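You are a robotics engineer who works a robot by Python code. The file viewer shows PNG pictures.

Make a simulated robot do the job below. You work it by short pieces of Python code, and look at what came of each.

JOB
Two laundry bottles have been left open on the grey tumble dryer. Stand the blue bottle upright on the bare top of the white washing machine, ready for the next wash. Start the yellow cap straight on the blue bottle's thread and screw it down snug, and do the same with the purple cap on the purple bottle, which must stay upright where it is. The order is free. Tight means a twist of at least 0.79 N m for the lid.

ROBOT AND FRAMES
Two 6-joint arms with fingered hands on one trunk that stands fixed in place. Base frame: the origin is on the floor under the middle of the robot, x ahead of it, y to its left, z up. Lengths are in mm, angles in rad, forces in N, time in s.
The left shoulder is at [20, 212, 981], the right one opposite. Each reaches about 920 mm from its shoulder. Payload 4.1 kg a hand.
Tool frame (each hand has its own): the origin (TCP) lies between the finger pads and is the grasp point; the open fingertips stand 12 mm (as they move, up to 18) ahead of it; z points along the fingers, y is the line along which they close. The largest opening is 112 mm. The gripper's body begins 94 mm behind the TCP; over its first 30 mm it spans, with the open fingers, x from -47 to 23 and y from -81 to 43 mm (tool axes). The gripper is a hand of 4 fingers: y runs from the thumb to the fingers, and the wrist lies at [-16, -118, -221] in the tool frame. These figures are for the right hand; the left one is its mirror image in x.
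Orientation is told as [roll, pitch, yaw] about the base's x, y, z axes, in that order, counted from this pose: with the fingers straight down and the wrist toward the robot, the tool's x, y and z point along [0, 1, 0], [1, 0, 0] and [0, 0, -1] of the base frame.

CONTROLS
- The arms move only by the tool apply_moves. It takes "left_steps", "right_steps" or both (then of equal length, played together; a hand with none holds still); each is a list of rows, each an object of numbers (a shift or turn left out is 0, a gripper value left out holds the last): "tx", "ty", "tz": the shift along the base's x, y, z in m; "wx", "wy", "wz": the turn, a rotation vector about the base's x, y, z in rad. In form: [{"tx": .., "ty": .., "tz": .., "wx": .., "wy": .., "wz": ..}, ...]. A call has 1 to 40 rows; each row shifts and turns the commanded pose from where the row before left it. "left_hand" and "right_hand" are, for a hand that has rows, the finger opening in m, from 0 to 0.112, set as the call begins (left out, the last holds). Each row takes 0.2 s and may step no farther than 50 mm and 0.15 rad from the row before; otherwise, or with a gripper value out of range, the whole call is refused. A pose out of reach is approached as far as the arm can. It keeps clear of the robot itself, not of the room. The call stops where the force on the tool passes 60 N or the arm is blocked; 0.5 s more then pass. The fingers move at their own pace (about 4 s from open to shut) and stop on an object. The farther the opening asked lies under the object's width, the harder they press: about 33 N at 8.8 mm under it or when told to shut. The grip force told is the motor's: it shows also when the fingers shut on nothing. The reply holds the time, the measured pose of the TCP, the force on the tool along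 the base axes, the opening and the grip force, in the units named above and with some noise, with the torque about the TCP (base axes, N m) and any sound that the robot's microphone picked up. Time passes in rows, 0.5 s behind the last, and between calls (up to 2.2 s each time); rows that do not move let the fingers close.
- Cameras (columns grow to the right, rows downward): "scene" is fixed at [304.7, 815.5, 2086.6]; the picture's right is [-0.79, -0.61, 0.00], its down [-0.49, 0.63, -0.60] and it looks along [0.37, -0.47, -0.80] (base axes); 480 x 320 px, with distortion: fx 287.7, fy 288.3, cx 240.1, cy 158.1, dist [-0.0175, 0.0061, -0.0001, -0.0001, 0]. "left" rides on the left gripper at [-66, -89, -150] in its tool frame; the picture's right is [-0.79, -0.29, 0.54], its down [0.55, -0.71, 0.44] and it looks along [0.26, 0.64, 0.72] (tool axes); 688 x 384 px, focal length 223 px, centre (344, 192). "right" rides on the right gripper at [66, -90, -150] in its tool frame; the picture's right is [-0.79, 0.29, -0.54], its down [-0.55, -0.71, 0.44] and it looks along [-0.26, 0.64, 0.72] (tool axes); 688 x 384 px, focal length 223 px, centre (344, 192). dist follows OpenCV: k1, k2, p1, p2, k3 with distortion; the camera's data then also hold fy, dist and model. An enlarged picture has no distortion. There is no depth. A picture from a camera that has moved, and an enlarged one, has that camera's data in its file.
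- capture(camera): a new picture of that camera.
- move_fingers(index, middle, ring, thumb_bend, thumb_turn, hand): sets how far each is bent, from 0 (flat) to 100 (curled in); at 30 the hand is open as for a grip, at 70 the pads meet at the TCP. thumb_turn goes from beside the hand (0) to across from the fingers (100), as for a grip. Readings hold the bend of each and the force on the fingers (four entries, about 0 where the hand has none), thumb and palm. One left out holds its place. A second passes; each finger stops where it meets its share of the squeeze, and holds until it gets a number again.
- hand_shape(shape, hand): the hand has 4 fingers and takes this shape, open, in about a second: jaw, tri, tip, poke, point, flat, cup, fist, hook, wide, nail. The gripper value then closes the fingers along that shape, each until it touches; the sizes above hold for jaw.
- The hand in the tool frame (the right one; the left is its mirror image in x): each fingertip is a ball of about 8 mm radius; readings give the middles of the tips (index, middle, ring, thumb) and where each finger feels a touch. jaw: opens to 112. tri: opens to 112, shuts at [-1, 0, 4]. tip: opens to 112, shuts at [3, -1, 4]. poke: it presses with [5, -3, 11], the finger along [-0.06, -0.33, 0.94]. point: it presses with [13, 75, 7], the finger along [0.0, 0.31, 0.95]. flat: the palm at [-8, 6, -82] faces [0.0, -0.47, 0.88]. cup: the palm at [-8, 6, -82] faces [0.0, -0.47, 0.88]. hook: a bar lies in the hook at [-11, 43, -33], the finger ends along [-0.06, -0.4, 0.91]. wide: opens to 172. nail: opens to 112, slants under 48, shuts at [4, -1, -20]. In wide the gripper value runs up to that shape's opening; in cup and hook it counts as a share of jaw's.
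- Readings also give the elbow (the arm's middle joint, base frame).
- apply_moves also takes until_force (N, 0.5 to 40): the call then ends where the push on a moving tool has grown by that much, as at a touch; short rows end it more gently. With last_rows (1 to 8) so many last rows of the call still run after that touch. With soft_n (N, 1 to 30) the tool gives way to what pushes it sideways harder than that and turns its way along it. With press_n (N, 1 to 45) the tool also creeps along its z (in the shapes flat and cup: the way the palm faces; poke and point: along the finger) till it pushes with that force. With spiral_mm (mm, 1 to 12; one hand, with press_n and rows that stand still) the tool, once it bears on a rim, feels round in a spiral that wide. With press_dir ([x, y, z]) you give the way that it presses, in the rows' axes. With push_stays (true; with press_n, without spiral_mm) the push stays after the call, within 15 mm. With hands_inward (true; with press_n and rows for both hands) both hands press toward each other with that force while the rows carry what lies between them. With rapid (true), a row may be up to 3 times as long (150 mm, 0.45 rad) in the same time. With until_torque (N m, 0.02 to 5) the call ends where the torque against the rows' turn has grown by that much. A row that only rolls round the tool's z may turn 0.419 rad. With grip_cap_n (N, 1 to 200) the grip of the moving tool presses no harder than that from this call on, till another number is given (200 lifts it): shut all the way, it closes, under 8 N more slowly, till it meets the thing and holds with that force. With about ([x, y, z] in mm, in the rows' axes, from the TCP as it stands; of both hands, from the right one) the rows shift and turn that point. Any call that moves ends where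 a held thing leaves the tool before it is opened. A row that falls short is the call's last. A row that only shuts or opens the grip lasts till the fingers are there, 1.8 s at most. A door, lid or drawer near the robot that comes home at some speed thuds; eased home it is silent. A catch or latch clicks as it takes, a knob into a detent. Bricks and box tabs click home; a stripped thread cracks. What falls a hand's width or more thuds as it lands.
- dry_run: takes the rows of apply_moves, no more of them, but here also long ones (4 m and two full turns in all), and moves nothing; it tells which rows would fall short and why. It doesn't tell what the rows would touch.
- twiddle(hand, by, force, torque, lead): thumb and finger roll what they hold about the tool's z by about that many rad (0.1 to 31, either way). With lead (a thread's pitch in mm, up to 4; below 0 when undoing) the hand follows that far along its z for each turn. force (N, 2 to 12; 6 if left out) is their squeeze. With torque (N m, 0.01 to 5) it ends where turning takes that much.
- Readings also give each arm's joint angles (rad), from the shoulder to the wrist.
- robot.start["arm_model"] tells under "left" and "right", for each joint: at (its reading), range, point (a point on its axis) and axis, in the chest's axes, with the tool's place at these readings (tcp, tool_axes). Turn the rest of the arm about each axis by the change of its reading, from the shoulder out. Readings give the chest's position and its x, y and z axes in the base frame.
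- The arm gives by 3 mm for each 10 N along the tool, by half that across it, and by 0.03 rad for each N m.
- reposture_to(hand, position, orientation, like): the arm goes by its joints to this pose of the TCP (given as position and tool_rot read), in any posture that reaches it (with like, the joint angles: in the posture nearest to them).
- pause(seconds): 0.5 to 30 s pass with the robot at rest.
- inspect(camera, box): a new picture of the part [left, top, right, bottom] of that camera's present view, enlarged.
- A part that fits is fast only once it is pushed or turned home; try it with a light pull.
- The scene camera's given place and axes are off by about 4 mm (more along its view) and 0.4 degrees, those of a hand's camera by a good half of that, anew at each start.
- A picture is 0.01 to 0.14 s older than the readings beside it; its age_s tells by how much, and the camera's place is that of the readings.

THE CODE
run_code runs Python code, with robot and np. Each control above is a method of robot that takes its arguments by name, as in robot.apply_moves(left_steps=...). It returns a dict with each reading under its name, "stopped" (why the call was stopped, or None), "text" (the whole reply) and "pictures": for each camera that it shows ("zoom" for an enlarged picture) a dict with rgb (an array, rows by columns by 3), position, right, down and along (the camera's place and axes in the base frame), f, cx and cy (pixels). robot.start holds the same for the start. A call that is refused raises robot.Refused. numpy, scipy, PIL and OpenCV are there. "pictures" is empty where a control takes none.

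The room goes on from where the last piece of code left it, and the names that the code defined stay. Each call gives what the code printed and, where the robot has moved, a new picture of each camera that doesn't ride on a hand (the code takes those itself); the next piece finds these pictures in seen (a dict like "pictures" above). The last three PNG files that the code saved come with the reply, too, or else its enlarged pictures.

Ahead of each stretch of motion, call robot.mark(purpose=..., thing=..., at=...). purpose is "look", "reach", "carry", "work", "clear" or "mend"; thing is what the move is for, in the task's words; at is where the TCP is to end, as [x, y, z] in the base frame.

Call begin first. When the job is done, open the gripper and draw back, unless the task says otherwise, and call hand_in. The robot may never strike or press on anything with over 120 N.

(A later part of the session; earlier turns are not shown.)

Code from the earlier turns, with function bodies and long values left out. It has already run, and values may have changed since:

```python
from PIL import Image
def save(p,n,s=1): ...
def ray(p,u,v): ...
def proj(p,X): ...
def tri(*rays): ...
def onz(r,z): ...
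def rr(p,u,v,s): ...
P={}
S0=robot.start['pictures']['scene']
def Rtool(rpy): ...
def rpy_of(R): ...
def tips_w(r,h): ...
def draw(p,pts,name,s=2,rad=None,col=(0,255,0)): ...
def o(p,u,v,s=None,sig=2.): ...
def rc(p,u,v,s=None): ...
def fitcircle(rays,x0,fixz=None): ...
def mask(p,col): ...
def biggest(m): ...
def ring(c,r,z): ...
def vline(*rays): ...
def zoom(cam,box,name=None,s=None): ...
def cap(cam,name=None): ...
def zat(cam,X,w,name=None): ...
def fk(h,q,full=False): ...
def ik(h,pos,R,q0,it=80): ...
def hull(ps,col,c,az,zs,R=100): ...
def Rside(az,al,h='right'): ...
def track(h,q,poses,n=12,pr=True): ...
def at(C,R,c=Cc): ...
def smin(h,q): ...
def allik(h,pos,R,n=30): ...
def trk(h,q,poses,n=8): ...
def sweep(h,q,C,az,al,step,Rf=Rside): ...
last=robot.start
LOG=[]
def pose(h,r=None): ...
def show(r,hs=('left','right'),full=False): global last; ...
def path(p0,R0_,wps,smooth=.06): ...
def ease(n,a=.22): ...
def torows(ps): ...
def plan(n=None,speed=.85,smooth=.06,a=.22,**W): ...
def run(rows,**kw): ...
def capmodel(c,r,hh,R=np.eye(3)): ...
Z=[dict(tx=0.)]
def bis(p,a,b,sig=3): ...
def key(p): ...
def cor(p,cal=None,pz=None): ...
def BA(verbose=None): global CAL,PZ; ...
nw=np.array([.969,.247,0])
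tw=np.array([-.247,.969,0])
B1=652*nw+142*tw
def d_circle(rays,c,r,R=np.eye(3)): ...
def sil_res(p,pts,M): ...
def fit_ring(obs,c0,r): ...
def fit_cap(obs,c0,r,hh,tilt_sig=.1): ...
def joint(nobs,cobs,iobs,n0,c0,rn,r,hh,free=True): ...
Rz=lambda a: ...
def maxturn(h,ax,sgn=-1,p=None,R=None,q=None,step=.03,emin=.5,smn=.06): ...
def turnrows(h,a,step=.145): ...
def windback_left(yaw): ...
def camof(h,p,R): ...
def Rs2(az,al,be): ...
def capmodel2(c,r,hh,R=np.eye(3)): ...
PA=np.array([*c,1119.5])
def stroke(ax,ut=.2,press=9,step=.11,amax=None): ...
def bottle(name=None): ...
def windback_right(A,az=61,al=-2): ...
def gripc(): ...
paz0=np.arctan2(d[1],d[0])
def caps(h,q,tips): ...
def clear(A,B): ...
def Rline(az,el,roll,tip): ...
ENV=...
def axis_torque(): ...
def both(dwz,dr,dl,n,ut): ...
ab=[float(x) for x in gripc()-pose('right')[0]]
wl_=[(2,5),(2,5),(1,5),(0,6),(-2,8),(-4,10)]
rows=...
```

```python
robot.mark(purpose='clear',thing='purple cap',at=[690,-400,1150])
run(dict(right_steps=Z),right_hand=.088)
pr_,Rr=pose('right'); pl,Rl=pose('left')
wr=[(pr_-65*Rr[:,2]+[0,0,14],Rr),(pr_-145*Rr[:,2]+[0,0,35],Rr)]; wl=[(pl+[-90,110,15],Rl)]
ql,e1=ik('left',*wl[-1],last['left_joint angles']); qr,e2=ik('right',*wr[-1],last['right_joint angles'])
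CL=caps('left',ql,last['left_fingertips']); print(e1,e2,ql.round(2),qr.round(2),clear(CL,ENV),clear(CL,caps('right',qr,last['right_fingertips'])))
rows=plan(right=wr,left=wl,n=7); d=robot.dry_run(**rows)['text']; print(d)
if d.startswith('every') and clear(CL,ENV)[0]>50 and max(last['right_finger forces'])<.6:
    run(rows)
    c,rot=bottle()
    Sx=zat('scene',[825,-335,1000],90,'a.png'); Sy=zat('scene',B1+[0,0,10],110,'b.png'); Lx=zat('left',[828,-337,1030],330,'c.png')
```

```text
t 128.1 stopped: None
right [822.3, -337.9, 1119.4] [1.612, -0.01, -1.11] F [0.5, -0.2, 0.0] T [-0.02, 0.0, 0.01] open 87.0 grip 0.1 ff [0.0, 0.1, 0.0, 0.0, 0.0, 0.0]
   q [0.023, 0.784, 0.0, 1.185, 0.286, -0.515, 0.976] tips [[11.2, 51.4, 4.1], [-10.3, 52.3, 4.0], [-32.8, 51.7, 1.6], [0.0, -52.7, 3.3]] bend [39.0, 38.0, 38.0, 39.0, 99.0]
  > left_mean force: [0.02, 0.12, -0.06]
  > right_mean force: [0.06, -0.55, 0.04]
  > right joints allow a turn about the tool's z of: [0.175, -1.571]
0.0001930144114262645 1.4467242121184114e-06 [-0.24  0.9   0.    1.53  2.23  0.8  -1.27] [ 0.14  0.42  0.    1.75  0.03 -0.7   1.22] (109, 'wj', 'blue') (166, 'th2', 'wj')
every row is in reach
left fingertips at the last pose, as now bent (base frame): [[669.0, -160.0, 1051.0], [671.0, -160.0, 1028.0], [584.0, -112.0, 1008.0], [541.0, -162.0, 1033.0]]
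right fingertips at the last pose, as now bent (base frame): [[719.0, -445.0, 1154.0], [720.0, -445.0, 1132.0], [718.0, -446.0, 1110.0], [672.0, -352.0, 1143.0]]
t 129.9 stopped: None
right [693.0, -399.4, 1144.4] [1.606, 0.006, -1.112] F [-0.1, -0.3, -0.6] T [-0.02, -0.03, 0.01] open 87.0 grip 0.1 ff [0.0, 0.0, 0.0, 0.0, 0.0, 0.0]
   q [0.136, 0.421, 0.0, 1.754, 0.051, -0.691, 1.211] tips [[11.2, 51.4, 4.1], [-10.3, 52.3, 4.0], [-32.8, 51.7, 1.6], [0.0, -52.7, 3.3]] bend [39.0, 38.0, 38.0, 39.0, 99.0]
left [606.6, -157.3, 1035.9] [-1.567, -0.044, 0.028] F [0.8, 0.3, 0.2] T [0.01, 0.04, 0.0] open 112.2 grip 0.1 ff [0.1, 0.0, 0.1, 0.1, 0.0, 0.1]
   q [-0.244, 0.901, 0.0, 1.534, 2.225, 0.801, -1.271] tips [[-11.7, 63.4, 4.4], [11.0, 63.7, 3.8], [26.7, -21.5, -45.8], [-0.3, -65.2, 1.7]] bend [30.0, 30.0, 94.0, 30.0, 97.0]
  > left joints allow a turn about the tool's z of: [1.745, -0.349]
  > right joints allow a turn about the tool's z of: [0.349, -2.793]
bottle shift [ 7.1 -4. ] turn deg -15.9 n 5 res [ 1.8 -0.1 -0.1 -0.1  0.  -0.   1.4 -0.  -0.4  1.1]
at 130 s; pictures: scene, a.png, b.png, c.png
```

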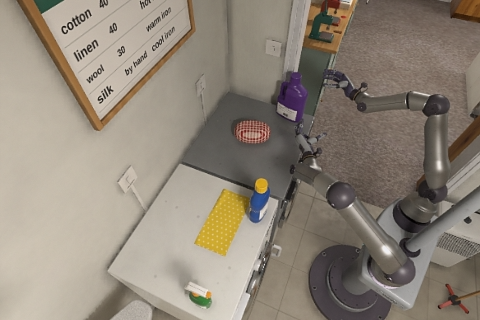

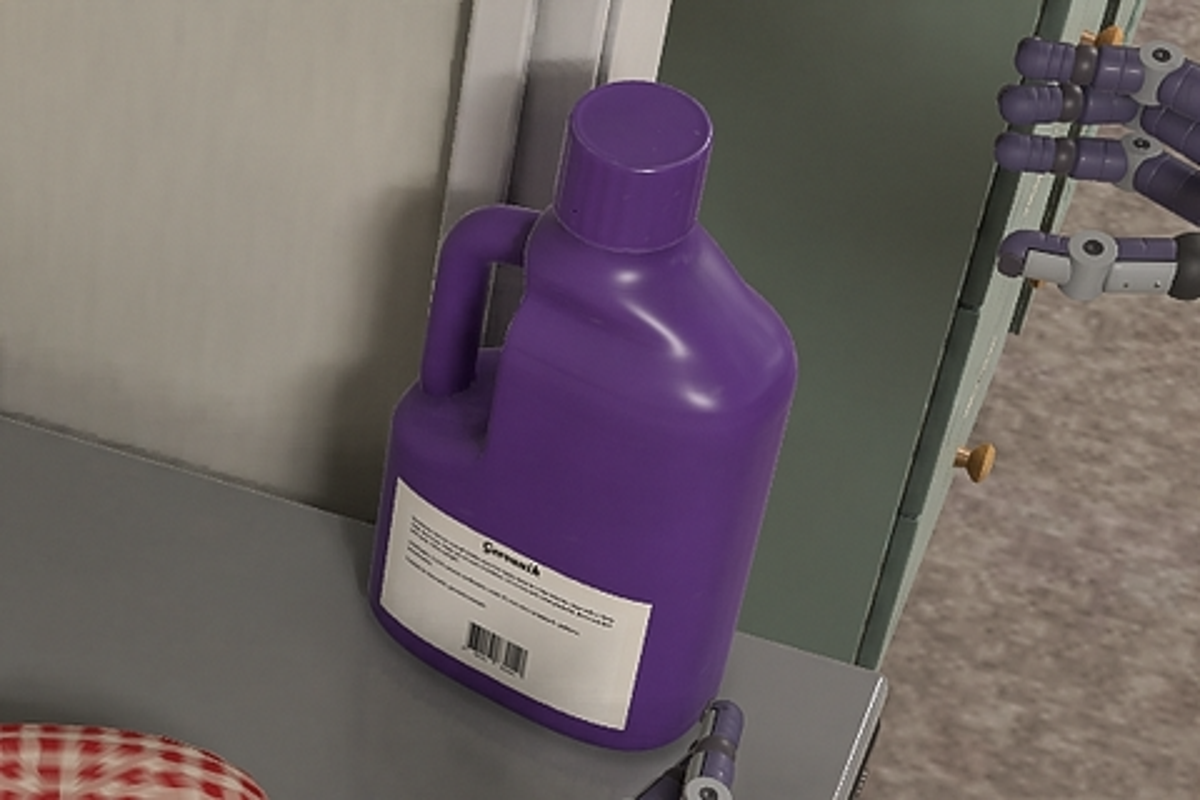

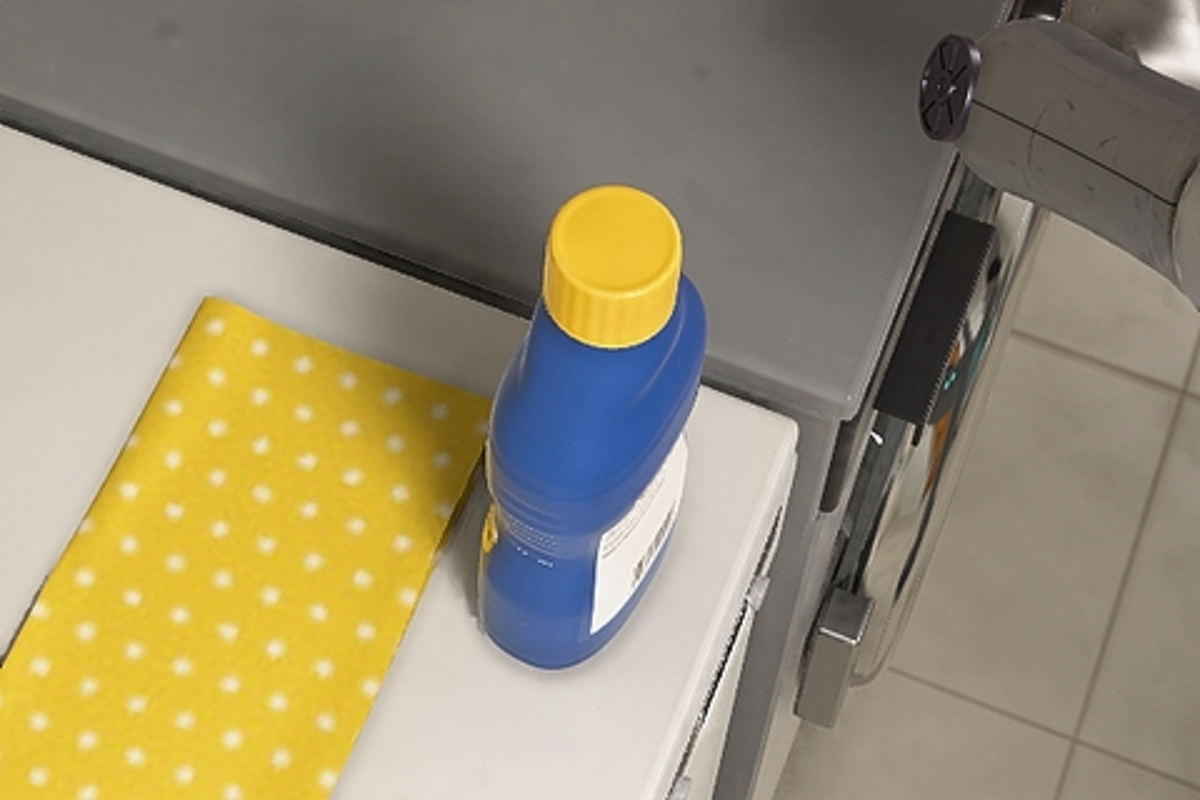

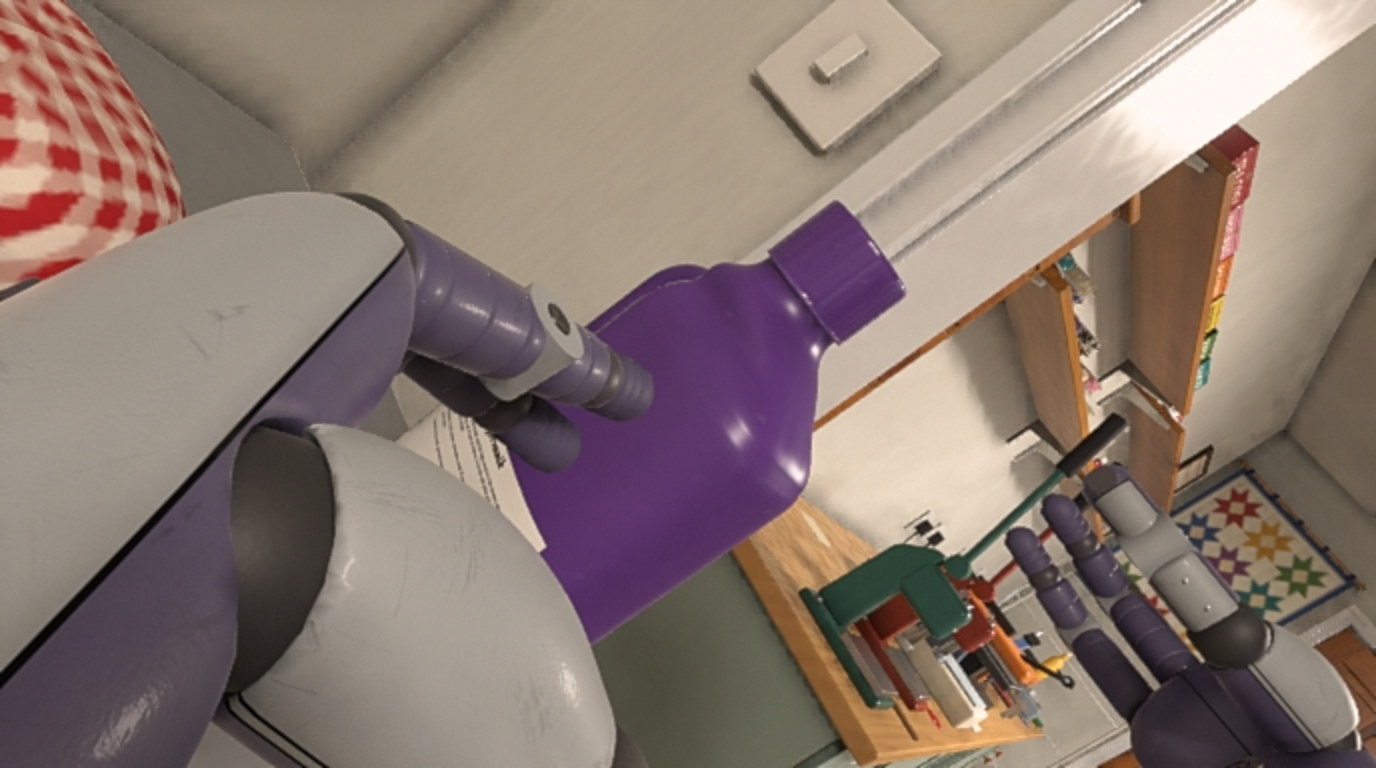

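```python
joint([],[(Sx,[(640,80),(714,132),(553,205),(632,252),(590,93),(690,95)]),(Lx,[(769,254),(836,200),(907,291),(839,344),(875,238)])],[],[0,0,0],[830,-338,1095],26,28.6,40.6)
a=onz(rc(Sx,398,477),P['plabelTL'][2]); b=onz(rc(Sx,652,605),P['plabelTR'][2]); print('purple turn',np.degrees(np.arctan2(*(a-b)[1::-1])-paz0))
y=onz(rc(Sy,614,239),1115.5); print('blue axis n,t',y@nw,y@tw,'(edge 589, cloth 707)')
print([l for r in LOG for l in r['text'].split('\n') if any(k in l.lower() for k in ('sound','crack','thud','click','heard'))])
Sz=zoom('scene',[90,65,330,320]); save(Sz,'a.png',2.5)
Rx=zat('right',[828,-337,1000],420,'b.png')
S_=cap('scene'); Image.fromarray(np.r_[S0['rgb'][60:,90:340].transpose(1,0,2),S_['rgb'][60:,90:340].transpose(1,0,2)].transpose(1,0,2)).resize((1250,650),Image.BICUBIC).save('c.png')
```

```text
neck [ 0.  55.7 81.3] cap [ 827.9 -335.4 1098. ] tilt [ 1.2 -1. ] r,h,ri [28.5 40.9 26.3] off [ 0.  0. -0. -0. -0.  0.] rms 0.25
purple turn -17.292296375853095
blue axis n,t 654.2504532770118 137.72732672542853 (edge 589, cloth 707)
[]
at 130 s; pictures: a.png, b.png, c.png
```

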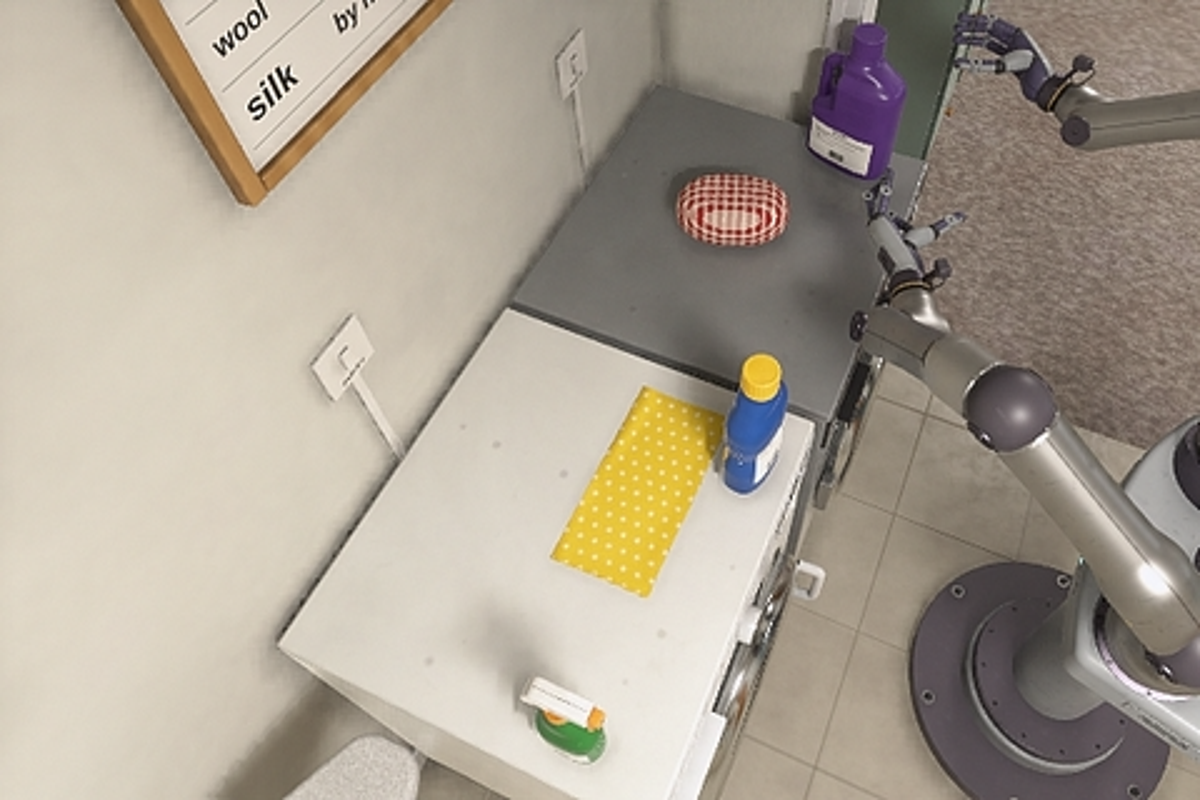

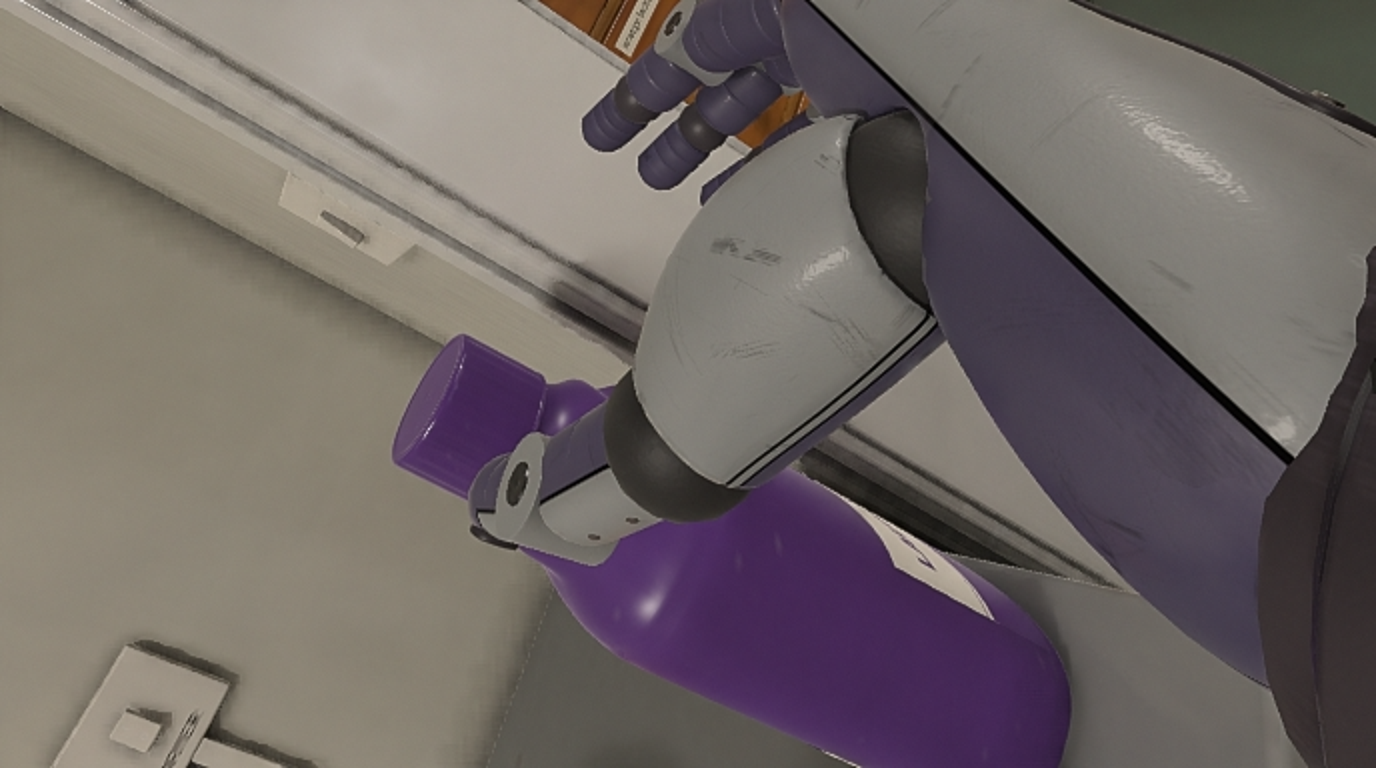

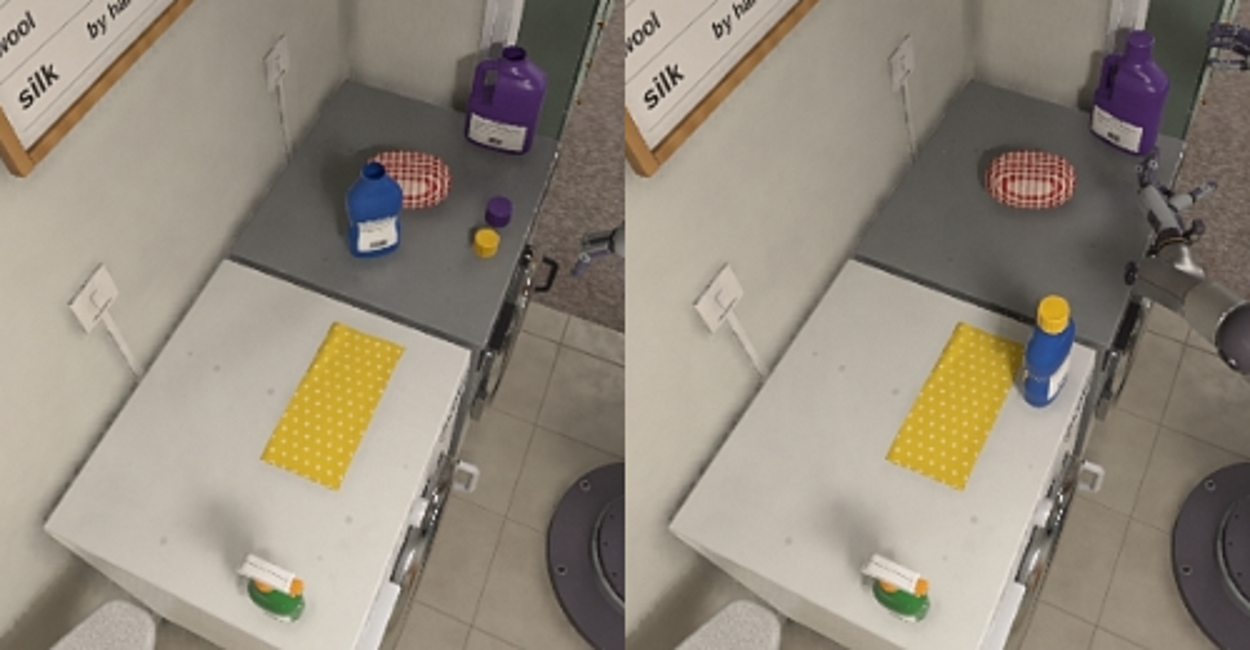

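```python
joint([],[(Sx,[(640,80),(714,132),(553,205),(632,252),(590,93),(690,95)]),(Lx,[(769,254),(836,200),(907,291),(839,344),(875,238)]),(Rx,[(391,452),(461,334),(418,385),(540,373),(465,499),(398,466)])],[],[0,0,0],[830,-338,1095],26,28.6,40.6)
Rz_=zat('right',[829,-337,1115],115,'a.png'); Lz_=zat('left',[829,-337,1105],115,'b.png')
```

```text
neck [ 0. -0. -0.] cap [ 829.  -337.5 1096. ] tilt [ 0.5 -0.7] r,h,ri [28.5 40.8 26.3] off [-0.3 -0.2  0.1  0.3  0.2  2.3 -0.2  0.3 -0.3] rms 0.27
at 130 s; pictures: a.png, b.png
```

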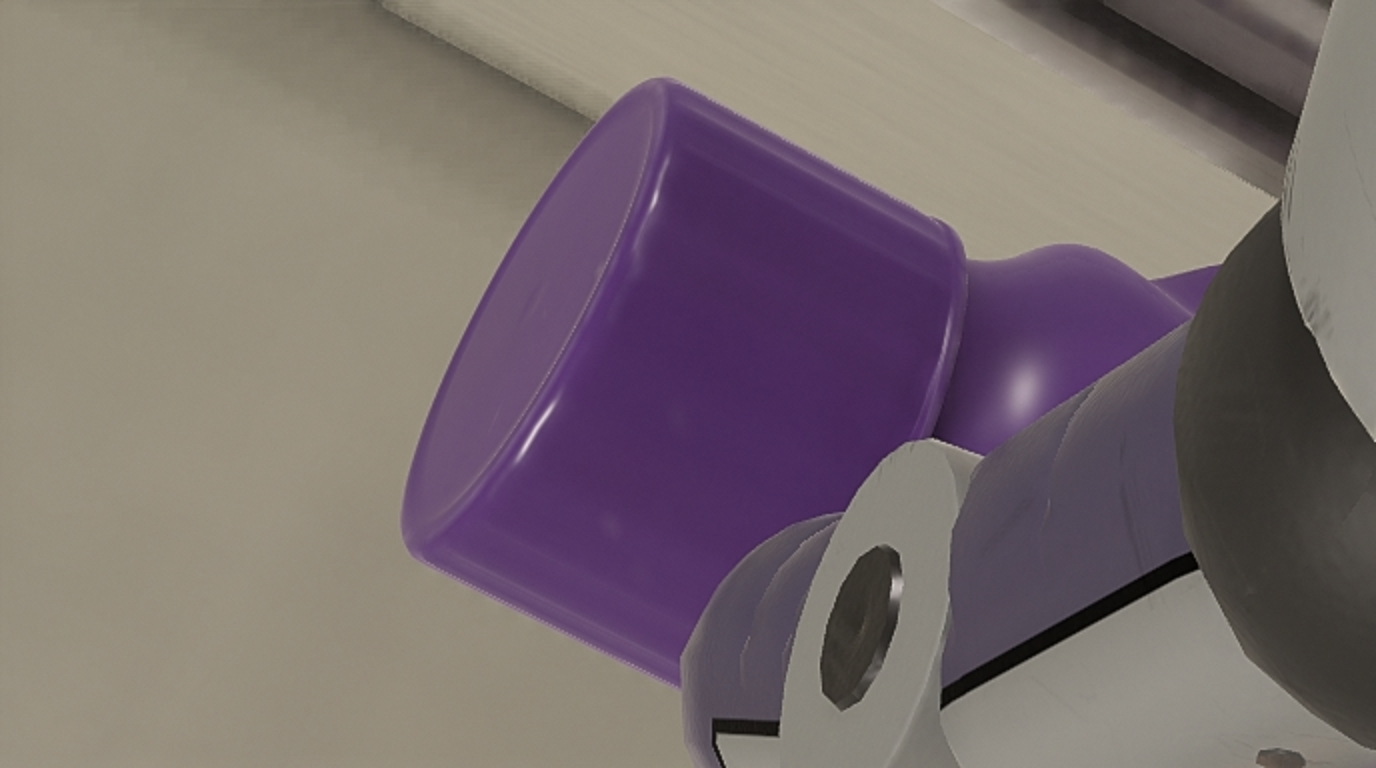

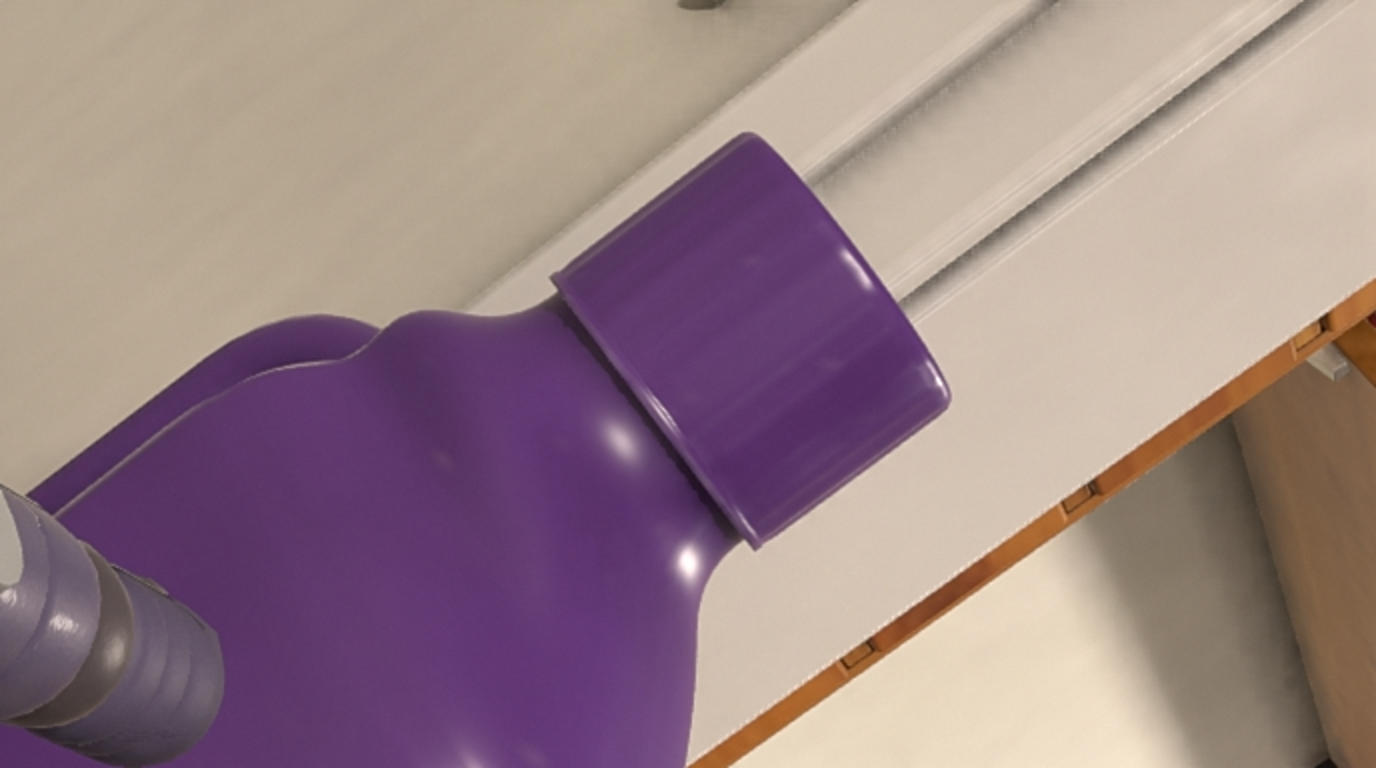

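Request:
hand_in()

```text
Handed in.
```

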